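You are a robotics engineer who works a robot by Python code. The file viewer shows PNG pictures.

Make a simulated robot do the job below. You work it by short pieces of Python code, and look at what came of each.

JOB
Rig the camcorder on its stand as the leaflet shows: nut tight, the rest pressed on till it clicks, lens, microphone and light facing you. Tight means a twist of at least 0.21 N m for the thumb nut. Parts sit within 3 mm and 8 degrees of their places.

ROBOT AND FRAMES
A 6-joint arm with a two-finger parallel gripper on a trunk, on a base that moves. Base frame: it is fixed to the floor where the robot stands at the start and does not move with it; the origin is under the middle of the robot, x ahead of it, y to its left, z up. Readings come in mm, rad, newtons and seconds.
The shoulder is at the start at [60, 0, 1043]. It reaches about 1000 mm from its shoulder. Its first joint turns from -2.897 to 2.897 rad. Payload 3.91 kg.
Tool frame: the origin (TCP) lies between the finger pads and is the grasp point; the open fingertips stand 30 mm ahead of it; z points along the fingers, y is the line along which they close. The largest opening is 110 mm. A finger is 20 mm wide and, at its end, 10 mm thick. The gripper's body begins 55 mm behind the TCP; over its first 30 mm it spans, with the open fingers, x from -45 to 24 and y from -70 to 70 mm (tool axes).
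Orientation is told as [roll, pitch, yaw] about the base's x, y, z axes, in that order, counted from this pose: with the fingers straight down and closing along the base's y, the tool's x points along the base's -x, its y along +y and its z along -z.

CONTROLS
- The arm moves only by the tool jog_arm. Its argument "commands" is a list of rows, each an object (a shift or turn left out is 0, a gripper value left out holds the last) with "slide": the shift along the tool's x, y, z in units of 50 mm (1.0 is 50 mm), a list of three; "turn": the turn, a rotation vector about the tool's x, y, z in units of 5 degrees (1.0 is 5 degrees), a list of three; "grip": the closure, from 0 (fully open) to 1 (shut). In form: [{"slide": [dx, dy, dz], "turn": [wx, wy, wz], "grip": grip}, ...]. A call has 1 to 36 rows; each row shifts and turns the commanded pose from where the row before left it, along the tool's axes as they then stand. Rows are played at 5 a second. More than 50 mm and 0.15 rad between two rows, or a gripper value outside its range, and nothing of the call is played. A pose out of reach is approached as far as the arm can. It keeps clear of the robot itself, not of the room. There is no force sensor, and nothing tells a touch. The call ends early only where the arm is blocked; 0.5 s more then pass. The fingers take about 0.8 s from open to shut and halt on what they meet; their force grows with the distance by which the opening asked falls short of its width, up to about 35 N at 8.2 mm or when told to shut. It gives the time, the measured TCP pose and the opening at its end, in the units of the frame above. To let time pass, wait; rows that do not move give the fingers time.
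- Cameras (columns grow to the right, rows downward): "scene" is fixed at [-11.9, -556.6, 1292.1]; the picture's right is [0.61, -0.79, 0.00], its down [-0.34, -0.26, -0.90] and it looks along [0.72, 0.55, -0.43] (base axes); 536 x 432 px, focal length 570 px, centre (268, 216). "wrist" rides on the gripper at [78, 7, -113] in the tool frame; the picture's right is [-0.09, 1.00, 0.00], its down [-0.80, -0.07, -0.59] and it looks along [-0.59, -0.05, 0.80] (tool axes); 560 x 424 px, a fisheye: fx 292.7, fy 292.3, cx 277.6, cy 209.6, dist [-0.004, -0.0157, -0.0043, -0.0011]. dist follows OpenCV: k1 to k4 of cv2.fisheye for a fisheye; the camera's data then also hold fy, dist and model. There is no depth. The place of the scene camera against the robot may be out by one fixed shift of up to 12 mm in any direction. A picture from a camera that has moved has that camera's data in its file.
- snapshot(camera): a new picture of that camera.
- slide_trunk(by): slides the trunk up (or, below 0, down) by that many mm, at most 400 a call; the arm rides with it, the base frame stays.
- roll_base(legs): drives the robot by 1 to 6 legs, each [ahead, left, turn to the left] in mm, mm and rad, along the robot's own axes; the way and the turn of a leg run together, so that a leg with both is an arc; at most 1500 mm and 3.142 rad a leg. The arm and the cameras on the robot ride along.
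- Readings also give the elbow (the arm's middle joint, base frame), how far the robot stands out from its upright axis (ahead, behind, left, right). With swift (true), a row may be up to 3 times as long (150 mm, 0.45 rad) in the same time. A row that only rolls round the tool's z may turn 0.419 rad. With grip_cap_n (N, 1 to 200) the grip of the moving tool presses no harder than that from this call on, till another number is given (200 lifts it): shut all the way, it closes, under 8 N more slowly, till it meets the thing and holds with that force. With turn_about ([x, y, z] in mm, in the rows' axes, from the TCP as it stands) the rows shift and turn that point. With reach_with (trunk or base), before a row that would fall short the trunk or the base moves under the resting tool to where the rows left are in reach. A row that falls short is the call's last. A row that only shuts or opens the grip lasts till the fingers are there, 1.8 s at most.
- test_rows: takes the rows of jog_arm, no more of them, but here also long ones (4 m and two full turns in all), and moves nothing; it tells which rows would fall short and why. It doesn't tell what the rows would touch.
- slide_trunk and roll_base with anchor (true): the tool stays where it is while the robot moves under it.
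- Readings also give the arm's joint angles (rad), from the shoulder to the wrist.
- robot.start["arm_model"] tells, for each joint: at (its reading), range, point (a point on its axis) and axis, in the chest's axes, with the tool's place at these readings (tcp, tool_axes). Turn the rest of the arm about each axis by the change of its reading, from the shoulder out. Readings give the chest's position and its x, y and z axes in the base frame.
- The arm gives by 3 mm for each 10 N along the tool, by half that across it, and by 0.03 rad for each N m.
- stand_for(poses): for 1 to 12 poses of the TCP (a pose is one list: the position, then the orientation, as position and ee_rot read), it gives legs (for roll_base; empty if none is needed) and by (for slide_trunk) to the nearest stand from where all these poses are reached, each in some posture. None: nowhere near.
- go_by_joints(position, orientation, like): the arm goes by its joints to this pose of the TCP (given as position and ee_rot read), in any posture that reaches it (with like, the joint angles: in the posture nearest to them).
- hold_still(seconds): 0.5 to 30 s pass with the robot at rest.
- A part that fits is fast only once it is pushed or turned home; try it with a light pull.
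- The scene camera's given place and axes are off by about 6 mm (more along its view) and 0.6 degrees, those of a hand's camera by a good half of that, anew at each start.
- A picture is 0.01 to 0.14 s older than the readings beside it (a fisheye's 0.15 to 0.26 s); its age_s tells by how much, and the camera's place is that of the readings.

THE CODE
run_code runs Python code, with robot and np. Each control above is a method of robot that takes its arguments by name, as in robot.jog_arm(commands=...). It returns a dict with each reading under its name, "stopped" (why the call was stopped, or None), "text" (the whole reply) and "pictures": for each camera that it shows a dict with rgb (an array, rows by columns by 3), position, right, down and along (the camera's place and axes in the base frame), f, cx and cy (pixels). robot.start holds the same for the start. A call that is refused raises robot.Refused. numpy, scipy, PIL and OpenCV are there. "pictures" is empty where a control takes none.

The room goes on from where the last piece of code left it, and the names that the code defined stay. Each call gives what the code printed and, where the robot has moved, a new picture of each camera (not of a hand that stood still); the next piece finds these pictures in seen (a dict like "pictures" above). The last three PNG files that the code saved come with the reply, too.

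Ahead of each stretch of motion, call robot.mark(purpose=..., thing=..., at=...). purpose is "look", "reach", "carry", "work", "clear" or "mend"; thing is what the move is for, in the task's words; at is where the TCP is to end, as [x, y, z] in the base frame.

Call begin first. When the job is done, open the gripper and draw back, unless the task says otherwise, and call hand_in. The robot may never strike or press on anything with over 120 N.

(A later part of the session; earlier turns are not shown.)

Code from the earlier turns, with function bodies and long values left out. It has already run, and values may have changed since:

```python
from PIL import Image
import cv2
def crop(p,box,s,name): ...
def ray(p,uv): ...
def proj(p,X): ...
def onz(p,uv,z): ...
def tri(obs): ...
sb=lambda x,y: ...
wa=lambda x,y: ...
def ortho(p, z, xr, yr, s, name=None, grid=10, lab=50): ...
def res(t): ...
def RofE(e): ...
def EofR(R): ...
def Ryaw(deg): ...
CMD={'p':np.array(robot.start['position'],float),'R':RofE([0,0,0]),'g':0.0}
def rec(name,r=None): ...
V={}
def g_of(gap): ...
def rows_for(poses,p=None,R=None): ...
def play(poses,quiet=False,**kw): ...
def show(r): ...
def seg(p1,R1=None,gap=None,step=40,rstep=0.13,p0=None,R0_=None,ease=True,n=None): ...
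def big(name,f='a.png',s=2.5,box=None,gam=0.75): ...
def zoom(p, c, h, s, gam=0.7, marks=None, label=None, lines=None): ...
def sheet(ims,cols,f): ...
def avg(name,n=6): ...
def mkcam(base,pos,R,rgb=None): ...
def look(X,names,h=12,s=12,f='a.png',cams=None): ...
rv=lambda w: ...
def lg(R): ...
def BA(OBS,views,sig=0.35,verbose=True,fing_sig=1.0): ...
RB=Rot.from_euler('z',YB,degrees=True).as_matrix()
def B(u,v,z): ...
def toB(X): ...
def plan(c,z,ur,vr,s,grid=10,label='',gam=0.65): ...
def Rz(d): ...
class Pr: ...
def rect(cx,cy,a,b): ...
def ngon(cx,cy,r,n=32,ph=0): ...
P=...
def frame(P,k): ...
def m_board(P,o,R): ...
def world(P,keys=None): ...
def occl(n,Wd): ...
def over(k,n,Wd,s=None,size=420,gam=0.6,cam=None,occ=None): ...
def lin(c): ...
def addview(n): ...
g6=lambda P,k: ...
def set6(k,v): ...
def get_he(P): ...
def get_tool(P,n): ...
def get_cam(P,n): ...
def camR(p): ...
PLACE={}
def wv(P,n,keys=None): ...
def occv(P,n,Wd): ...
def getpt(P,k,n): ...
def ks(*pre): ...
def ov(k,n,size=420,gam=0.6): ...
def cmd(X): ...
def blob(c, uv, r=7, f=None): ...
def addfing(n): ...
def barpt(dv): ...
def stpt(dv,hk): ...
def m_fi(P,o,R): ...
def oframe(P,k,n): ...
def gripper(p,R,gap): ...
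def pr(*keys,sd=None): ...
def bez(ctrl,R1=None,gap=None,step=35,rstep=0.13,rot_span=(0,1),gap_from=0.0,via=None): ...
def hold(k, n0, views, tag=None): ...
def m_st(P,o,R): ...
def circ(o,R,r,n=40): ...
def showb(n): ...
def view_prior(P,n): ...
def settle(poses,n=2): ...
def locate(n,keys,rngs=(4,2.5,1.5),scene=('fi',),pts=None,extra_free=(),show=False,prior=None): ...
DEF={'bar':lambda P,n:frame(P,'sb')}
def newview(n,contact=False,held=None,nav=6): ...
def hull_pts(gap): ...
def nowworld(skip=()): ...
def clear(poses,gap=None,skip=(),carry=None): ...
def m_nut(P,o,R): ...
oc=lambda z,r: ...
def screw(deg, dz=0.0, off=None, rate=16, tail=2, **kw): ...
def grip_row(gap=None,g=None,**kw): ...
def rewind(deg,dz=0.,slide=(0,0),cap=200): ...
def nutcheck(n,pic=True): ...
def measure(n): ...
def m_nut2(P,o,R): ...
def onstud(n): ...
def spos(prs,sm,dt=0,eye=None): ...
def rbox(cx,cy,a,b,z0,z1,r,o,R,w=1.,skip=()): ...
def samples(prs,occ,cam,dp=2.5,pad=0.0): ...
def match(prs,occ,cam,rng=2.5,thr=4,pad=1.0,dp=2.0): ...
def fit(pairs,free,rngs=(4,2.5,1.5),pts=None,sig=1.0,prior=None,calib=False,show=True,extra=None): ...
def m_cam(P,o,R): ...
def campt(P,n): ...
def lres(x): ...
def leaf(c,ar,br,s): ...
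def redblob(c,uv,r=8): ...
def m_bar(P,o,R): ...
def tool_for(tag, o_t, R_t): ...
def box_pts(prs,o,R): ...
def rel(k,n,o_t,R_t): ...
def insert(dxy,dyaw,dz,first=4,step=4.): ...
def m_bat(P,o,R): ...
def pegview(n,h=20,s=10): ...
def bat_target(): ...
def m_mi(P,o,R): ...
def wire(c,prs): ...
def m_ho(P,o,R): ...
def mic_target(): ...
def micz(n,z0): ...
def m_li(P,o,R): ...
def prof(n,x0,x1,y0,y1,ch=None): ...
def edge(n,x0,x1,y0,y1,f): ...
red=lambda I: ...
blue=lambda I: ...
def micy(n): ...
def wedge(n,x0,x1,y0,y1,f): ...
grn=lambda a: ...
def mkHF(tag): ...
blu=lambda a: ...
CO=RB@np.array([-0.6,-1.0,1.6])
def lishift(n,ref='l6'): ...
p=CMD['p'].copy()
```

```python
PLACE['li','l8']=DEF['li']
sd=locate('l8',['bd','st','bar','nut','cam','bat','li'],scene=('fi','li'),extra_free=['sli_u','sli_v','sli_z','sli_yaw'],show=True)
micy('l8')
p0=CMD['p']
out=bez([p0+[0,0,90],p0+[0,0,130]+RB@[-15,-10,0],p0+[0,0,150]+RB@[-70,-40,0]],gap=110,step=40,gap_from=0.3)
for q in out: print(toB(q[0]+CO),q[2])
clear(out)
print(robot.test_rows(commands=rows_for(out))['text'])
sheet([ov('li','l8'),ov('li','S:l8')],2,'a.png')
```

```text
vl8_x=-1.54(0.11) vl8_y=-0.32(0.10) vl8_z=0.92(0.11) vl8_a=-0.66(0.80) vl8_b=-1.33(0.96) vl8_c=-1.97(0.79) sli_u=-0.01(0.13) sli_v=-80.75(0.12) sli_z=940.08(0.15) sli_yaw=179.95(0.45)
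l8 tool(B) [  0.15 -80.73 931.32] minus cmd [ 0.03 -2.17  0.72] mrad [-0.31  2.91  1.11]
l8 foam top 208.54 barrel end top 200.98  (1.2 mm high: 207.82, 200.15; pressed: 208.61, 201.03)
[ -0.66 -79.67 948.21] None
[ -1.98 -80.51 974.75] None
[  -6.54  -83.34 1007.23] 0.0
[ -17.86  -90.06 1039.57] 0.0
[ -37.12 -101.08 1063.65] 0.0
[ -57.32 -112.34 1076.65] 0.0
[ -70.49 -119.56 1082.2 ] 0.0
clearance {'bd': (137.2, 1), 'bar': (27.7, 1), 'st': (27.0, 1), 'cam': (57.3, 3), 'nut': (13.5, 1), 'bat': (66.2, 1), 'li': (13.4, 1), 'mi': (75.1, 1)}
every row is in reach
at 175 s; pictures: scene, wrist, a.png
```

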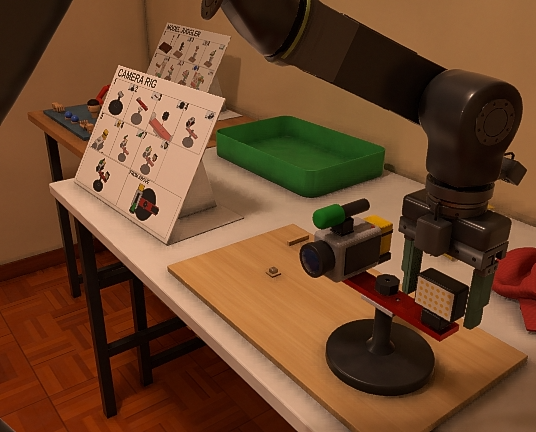

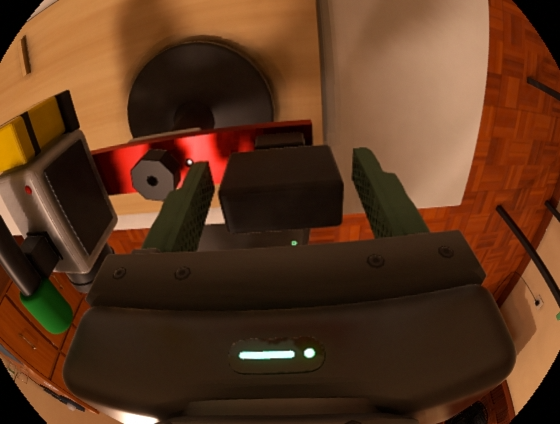

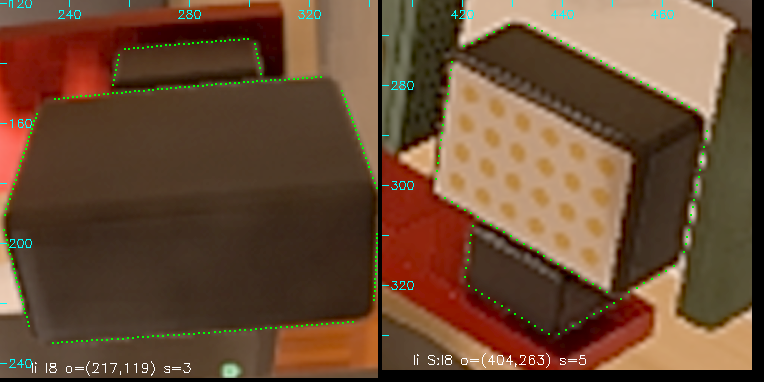

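```python
robot.mark(purpose='clear',thing='light',at=[float(x) for x in out[-1][0]+CO])
r=play(settle(out))
newview('f1')
lishift('f1');micy('f1')
n='f1'
print('lens bottom %.2f (pressed 277.50)'%edge(n,312,320,272,286,red),'battery top %.2f (pressed 216.34)'%edge(n,376,380,208,221,blu),'base front %.2f (396.05)'%edge(n,375,390,388,400,red))
sheet([zoom(V['f1']['S'],(385,295),(105,110),5)],1,'a.png')
big('f1','b.png',s=2.2)
Image.fromarray(V['f1']['S']['rgb'][55:255,65:235]).resize((170*5,200*5),Image.LANCZOS).save('c.png')
```

```text
t 176.8 pos [485.9, -395.9, 1081.7] rpy [  0.     0.   165.47] gap 110.0 err [-0.52 -1.26  1.1 ] mrad [1.1  4.22 3.08] q7 2.758
f1 LED face shift against the pressed picture: right -0.06 px, down -0.20 px (0.7 px per mm), match 0.781
f1 foam top 208.54 barrel end top 200.97  (1.2 mm high: 207.82, 200.15; pressed: 208.61, 201.03)
lens bottom 277.48 (pressed 277.50) battery top 216.48 (pressed 216.34) base front 396.12 (396.05)
at 177 s; pictures: scene, wrist, a.png, b.png, c.png
```

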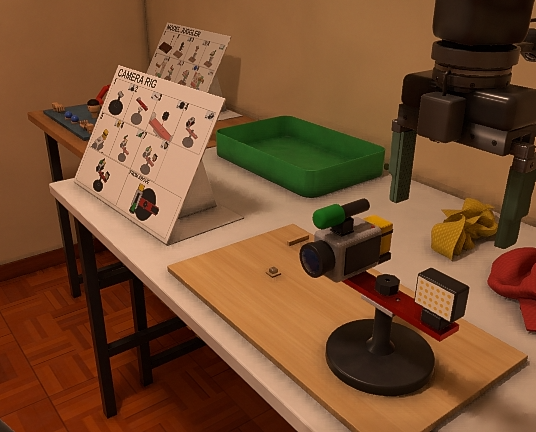

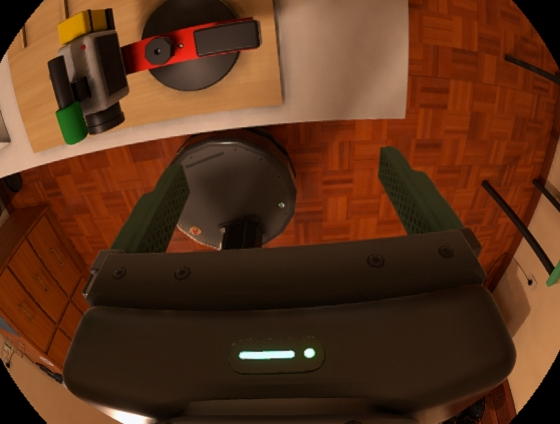

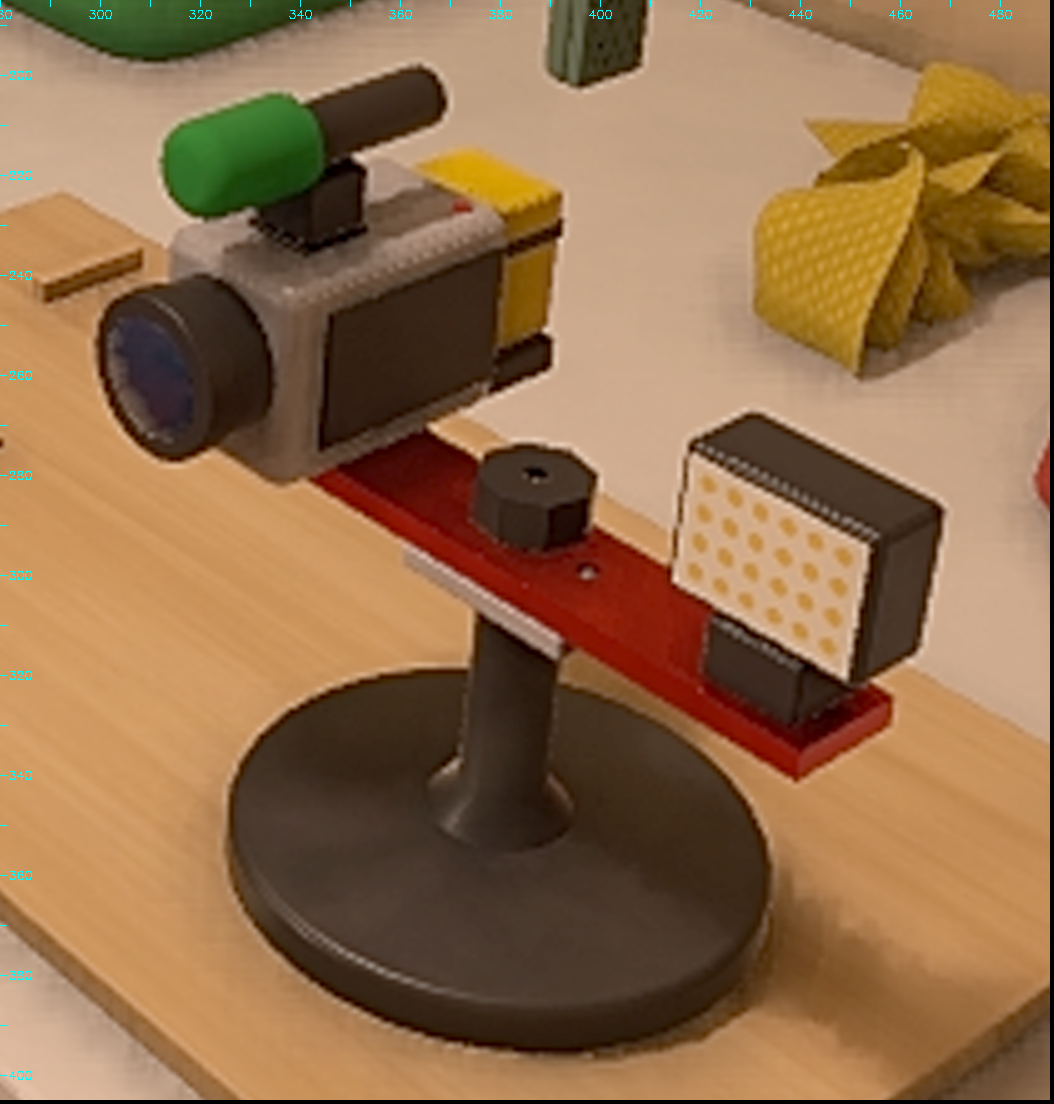

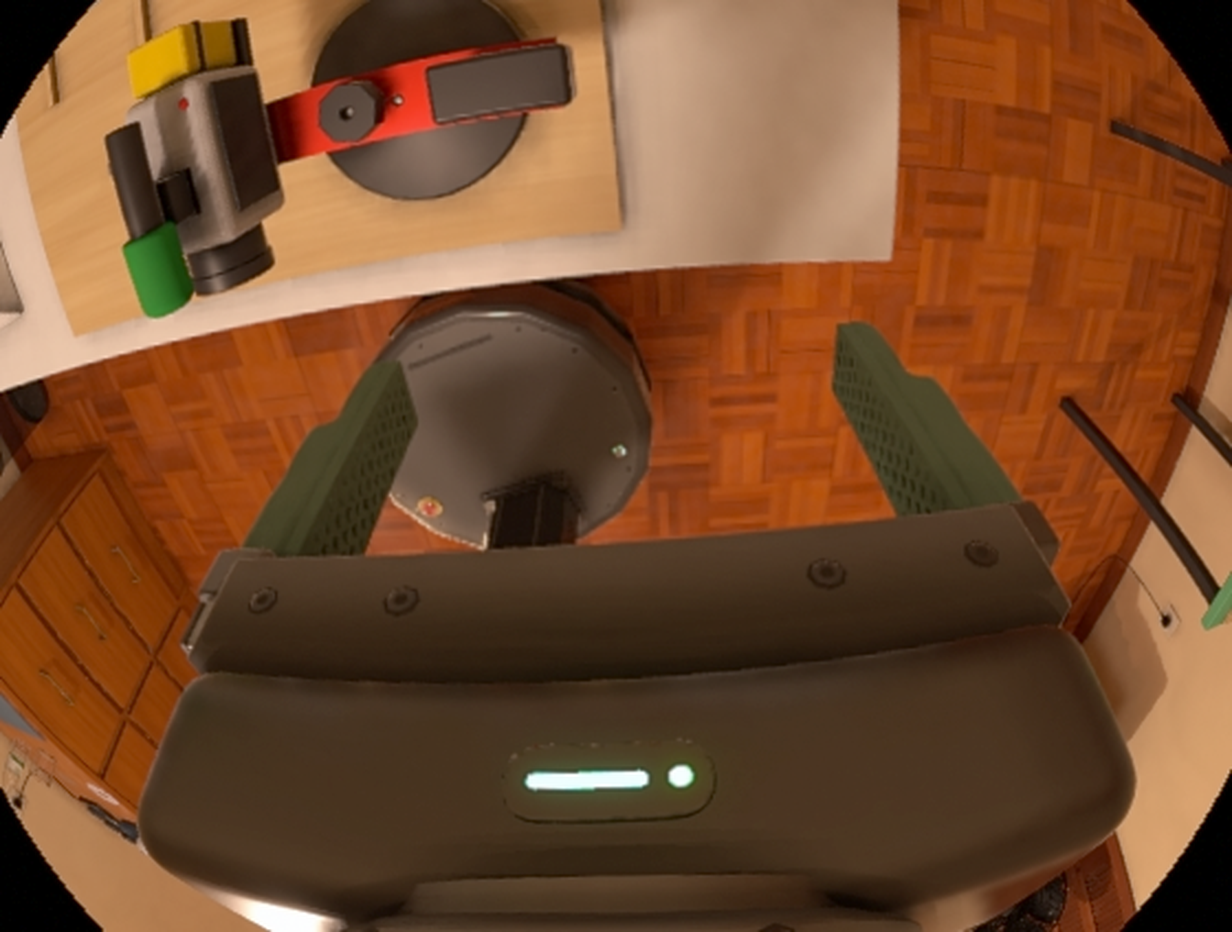

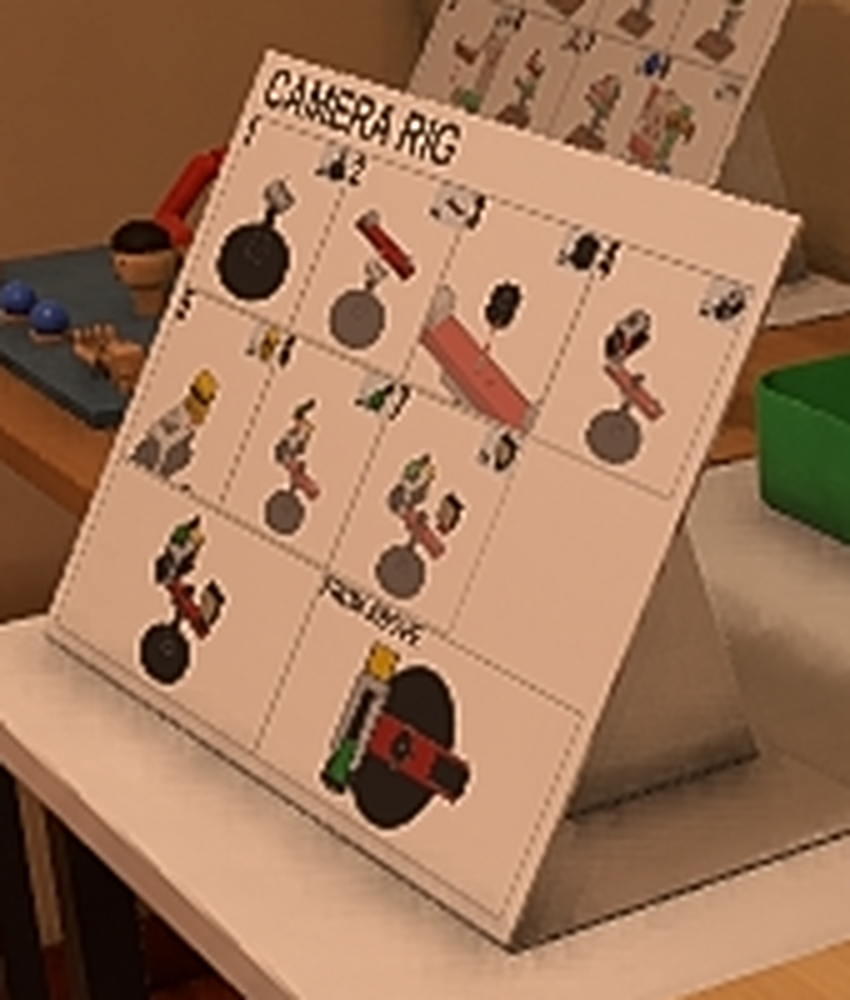

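```python
for n in ['l6','l8','f1']: print(n,'light top %.2f'%edge(n,436,450,264,282,red), 'face bottom %.2f'%edge(n,415,420,298,310,lambda a:a[...,1]))
sheet([zoom(V[n]['S'],(387,285),18,10,gam=0.5,label=n) for n in ['c1','l1','f1']],3,'a.png')
a=V['start']['S']['rgb'];b=V['f1']['S']['rgb']
Image.fromarray(np.hstack([a,b])).resize((1500,604),Image.LANCZOS).save('b.png')
```

```text
l6 light top 273.69 face bottom 303.58
l8 light top 273.42 face bottom 303.40
f1 light top 273.36 face bottom 303.43
at 177 s; pictures: a.png, b.png
```

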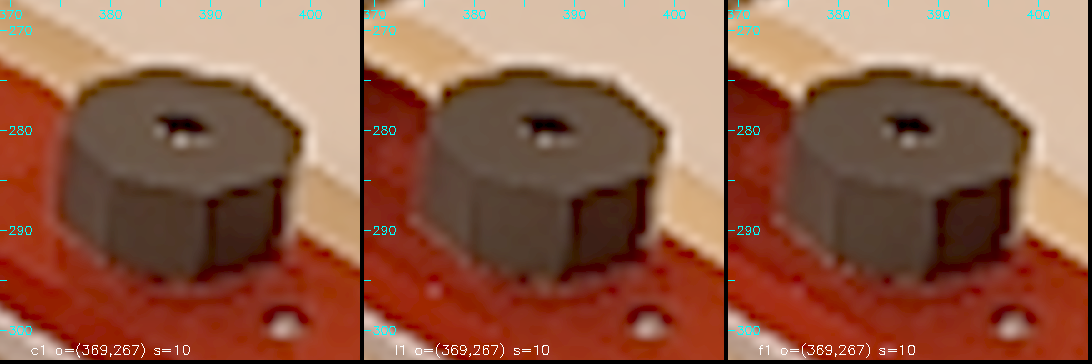

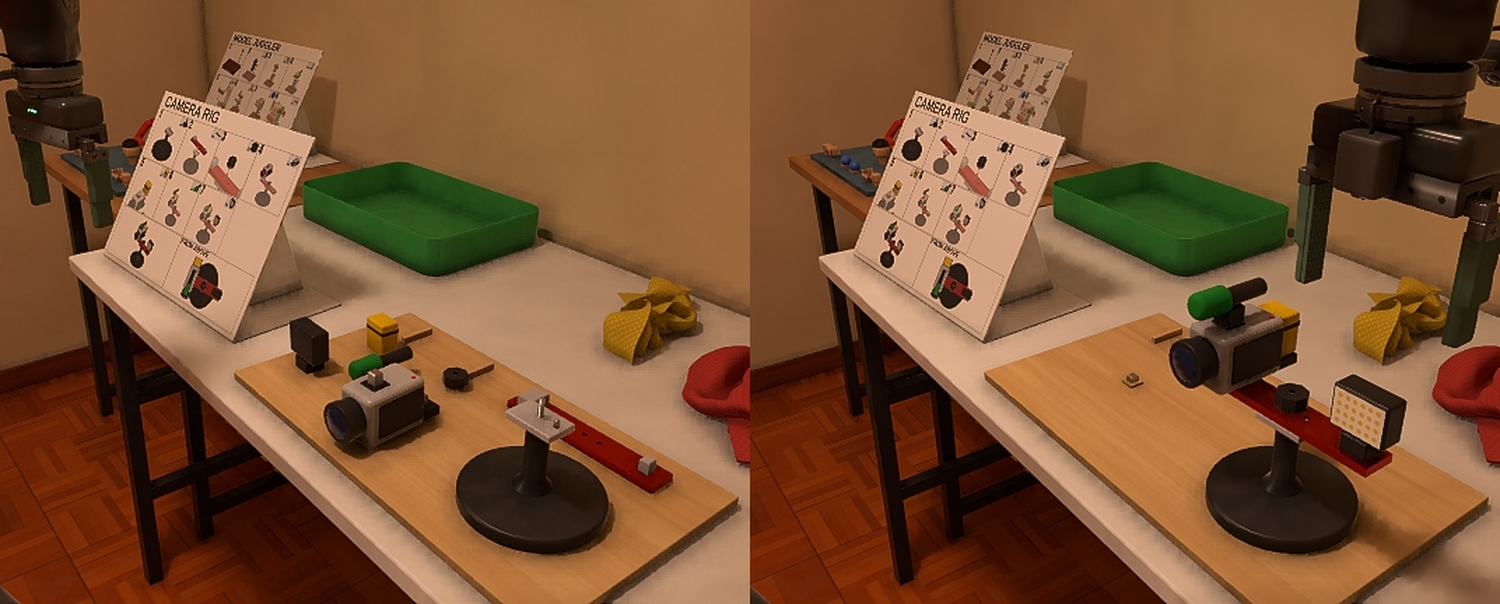

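```python
keys=[k for k in P if k.startswith(('sn','nut','nt'))];print({k:round(P[k],2) for k in keys})
sheet([zoom(V[n]['S'],(387,285),18,8,gam=0.5,label=n) for n in ['c1','c2','c3','c5','c7','d1','d2','d5','m1','m6','l1','f1']],4,'a.png')
```

```text
{'nut_u': 86.96, 'nut_v': 204.92, 'nut_z': 789.1, 'nut_yaw': 17.08, 'nut_r': 16.14, 'nut_h': 14.0, 'sn_u': -0.61, 'sn_v': -0.75, 'sn_z': 898.3, 'sn_yaw': np.float64(30.75)}
at 177 s; pictures: a.png
```

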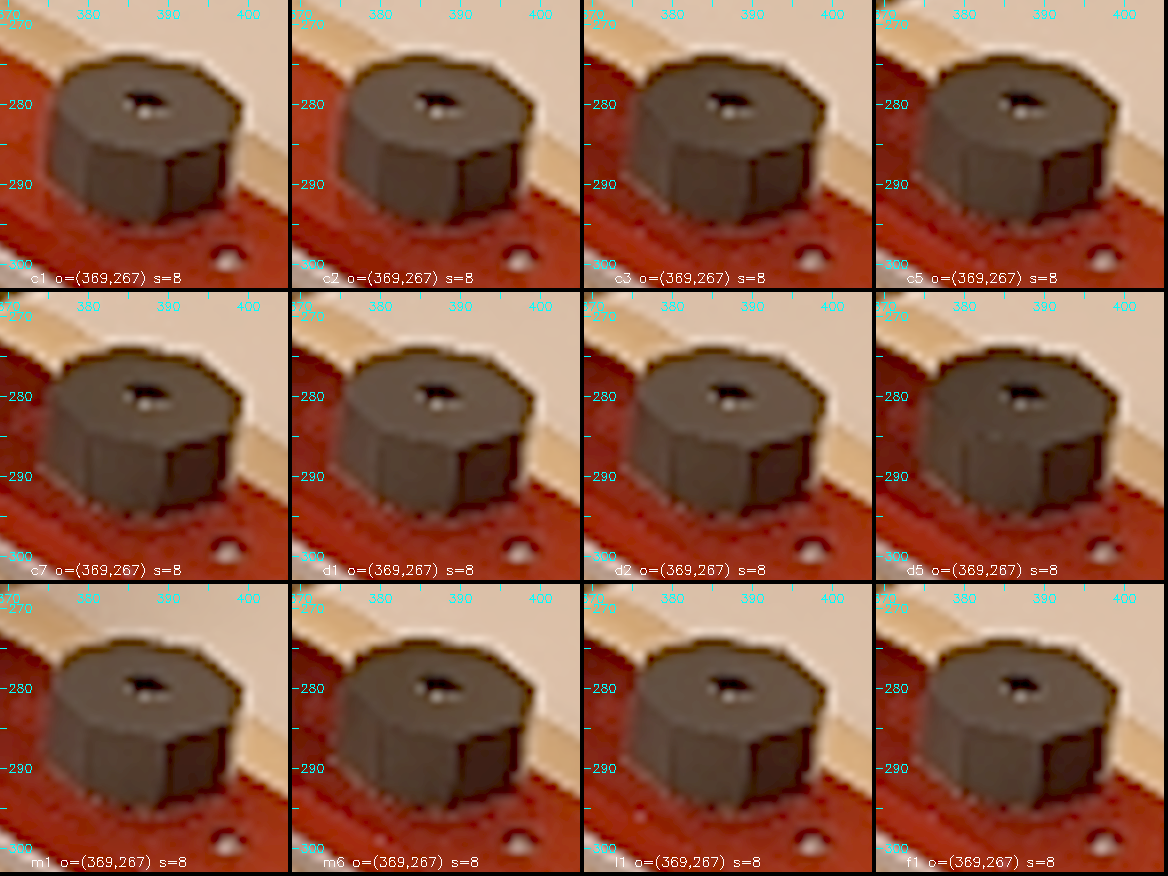

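Request:
hand_in()

```text
Handed in.
```

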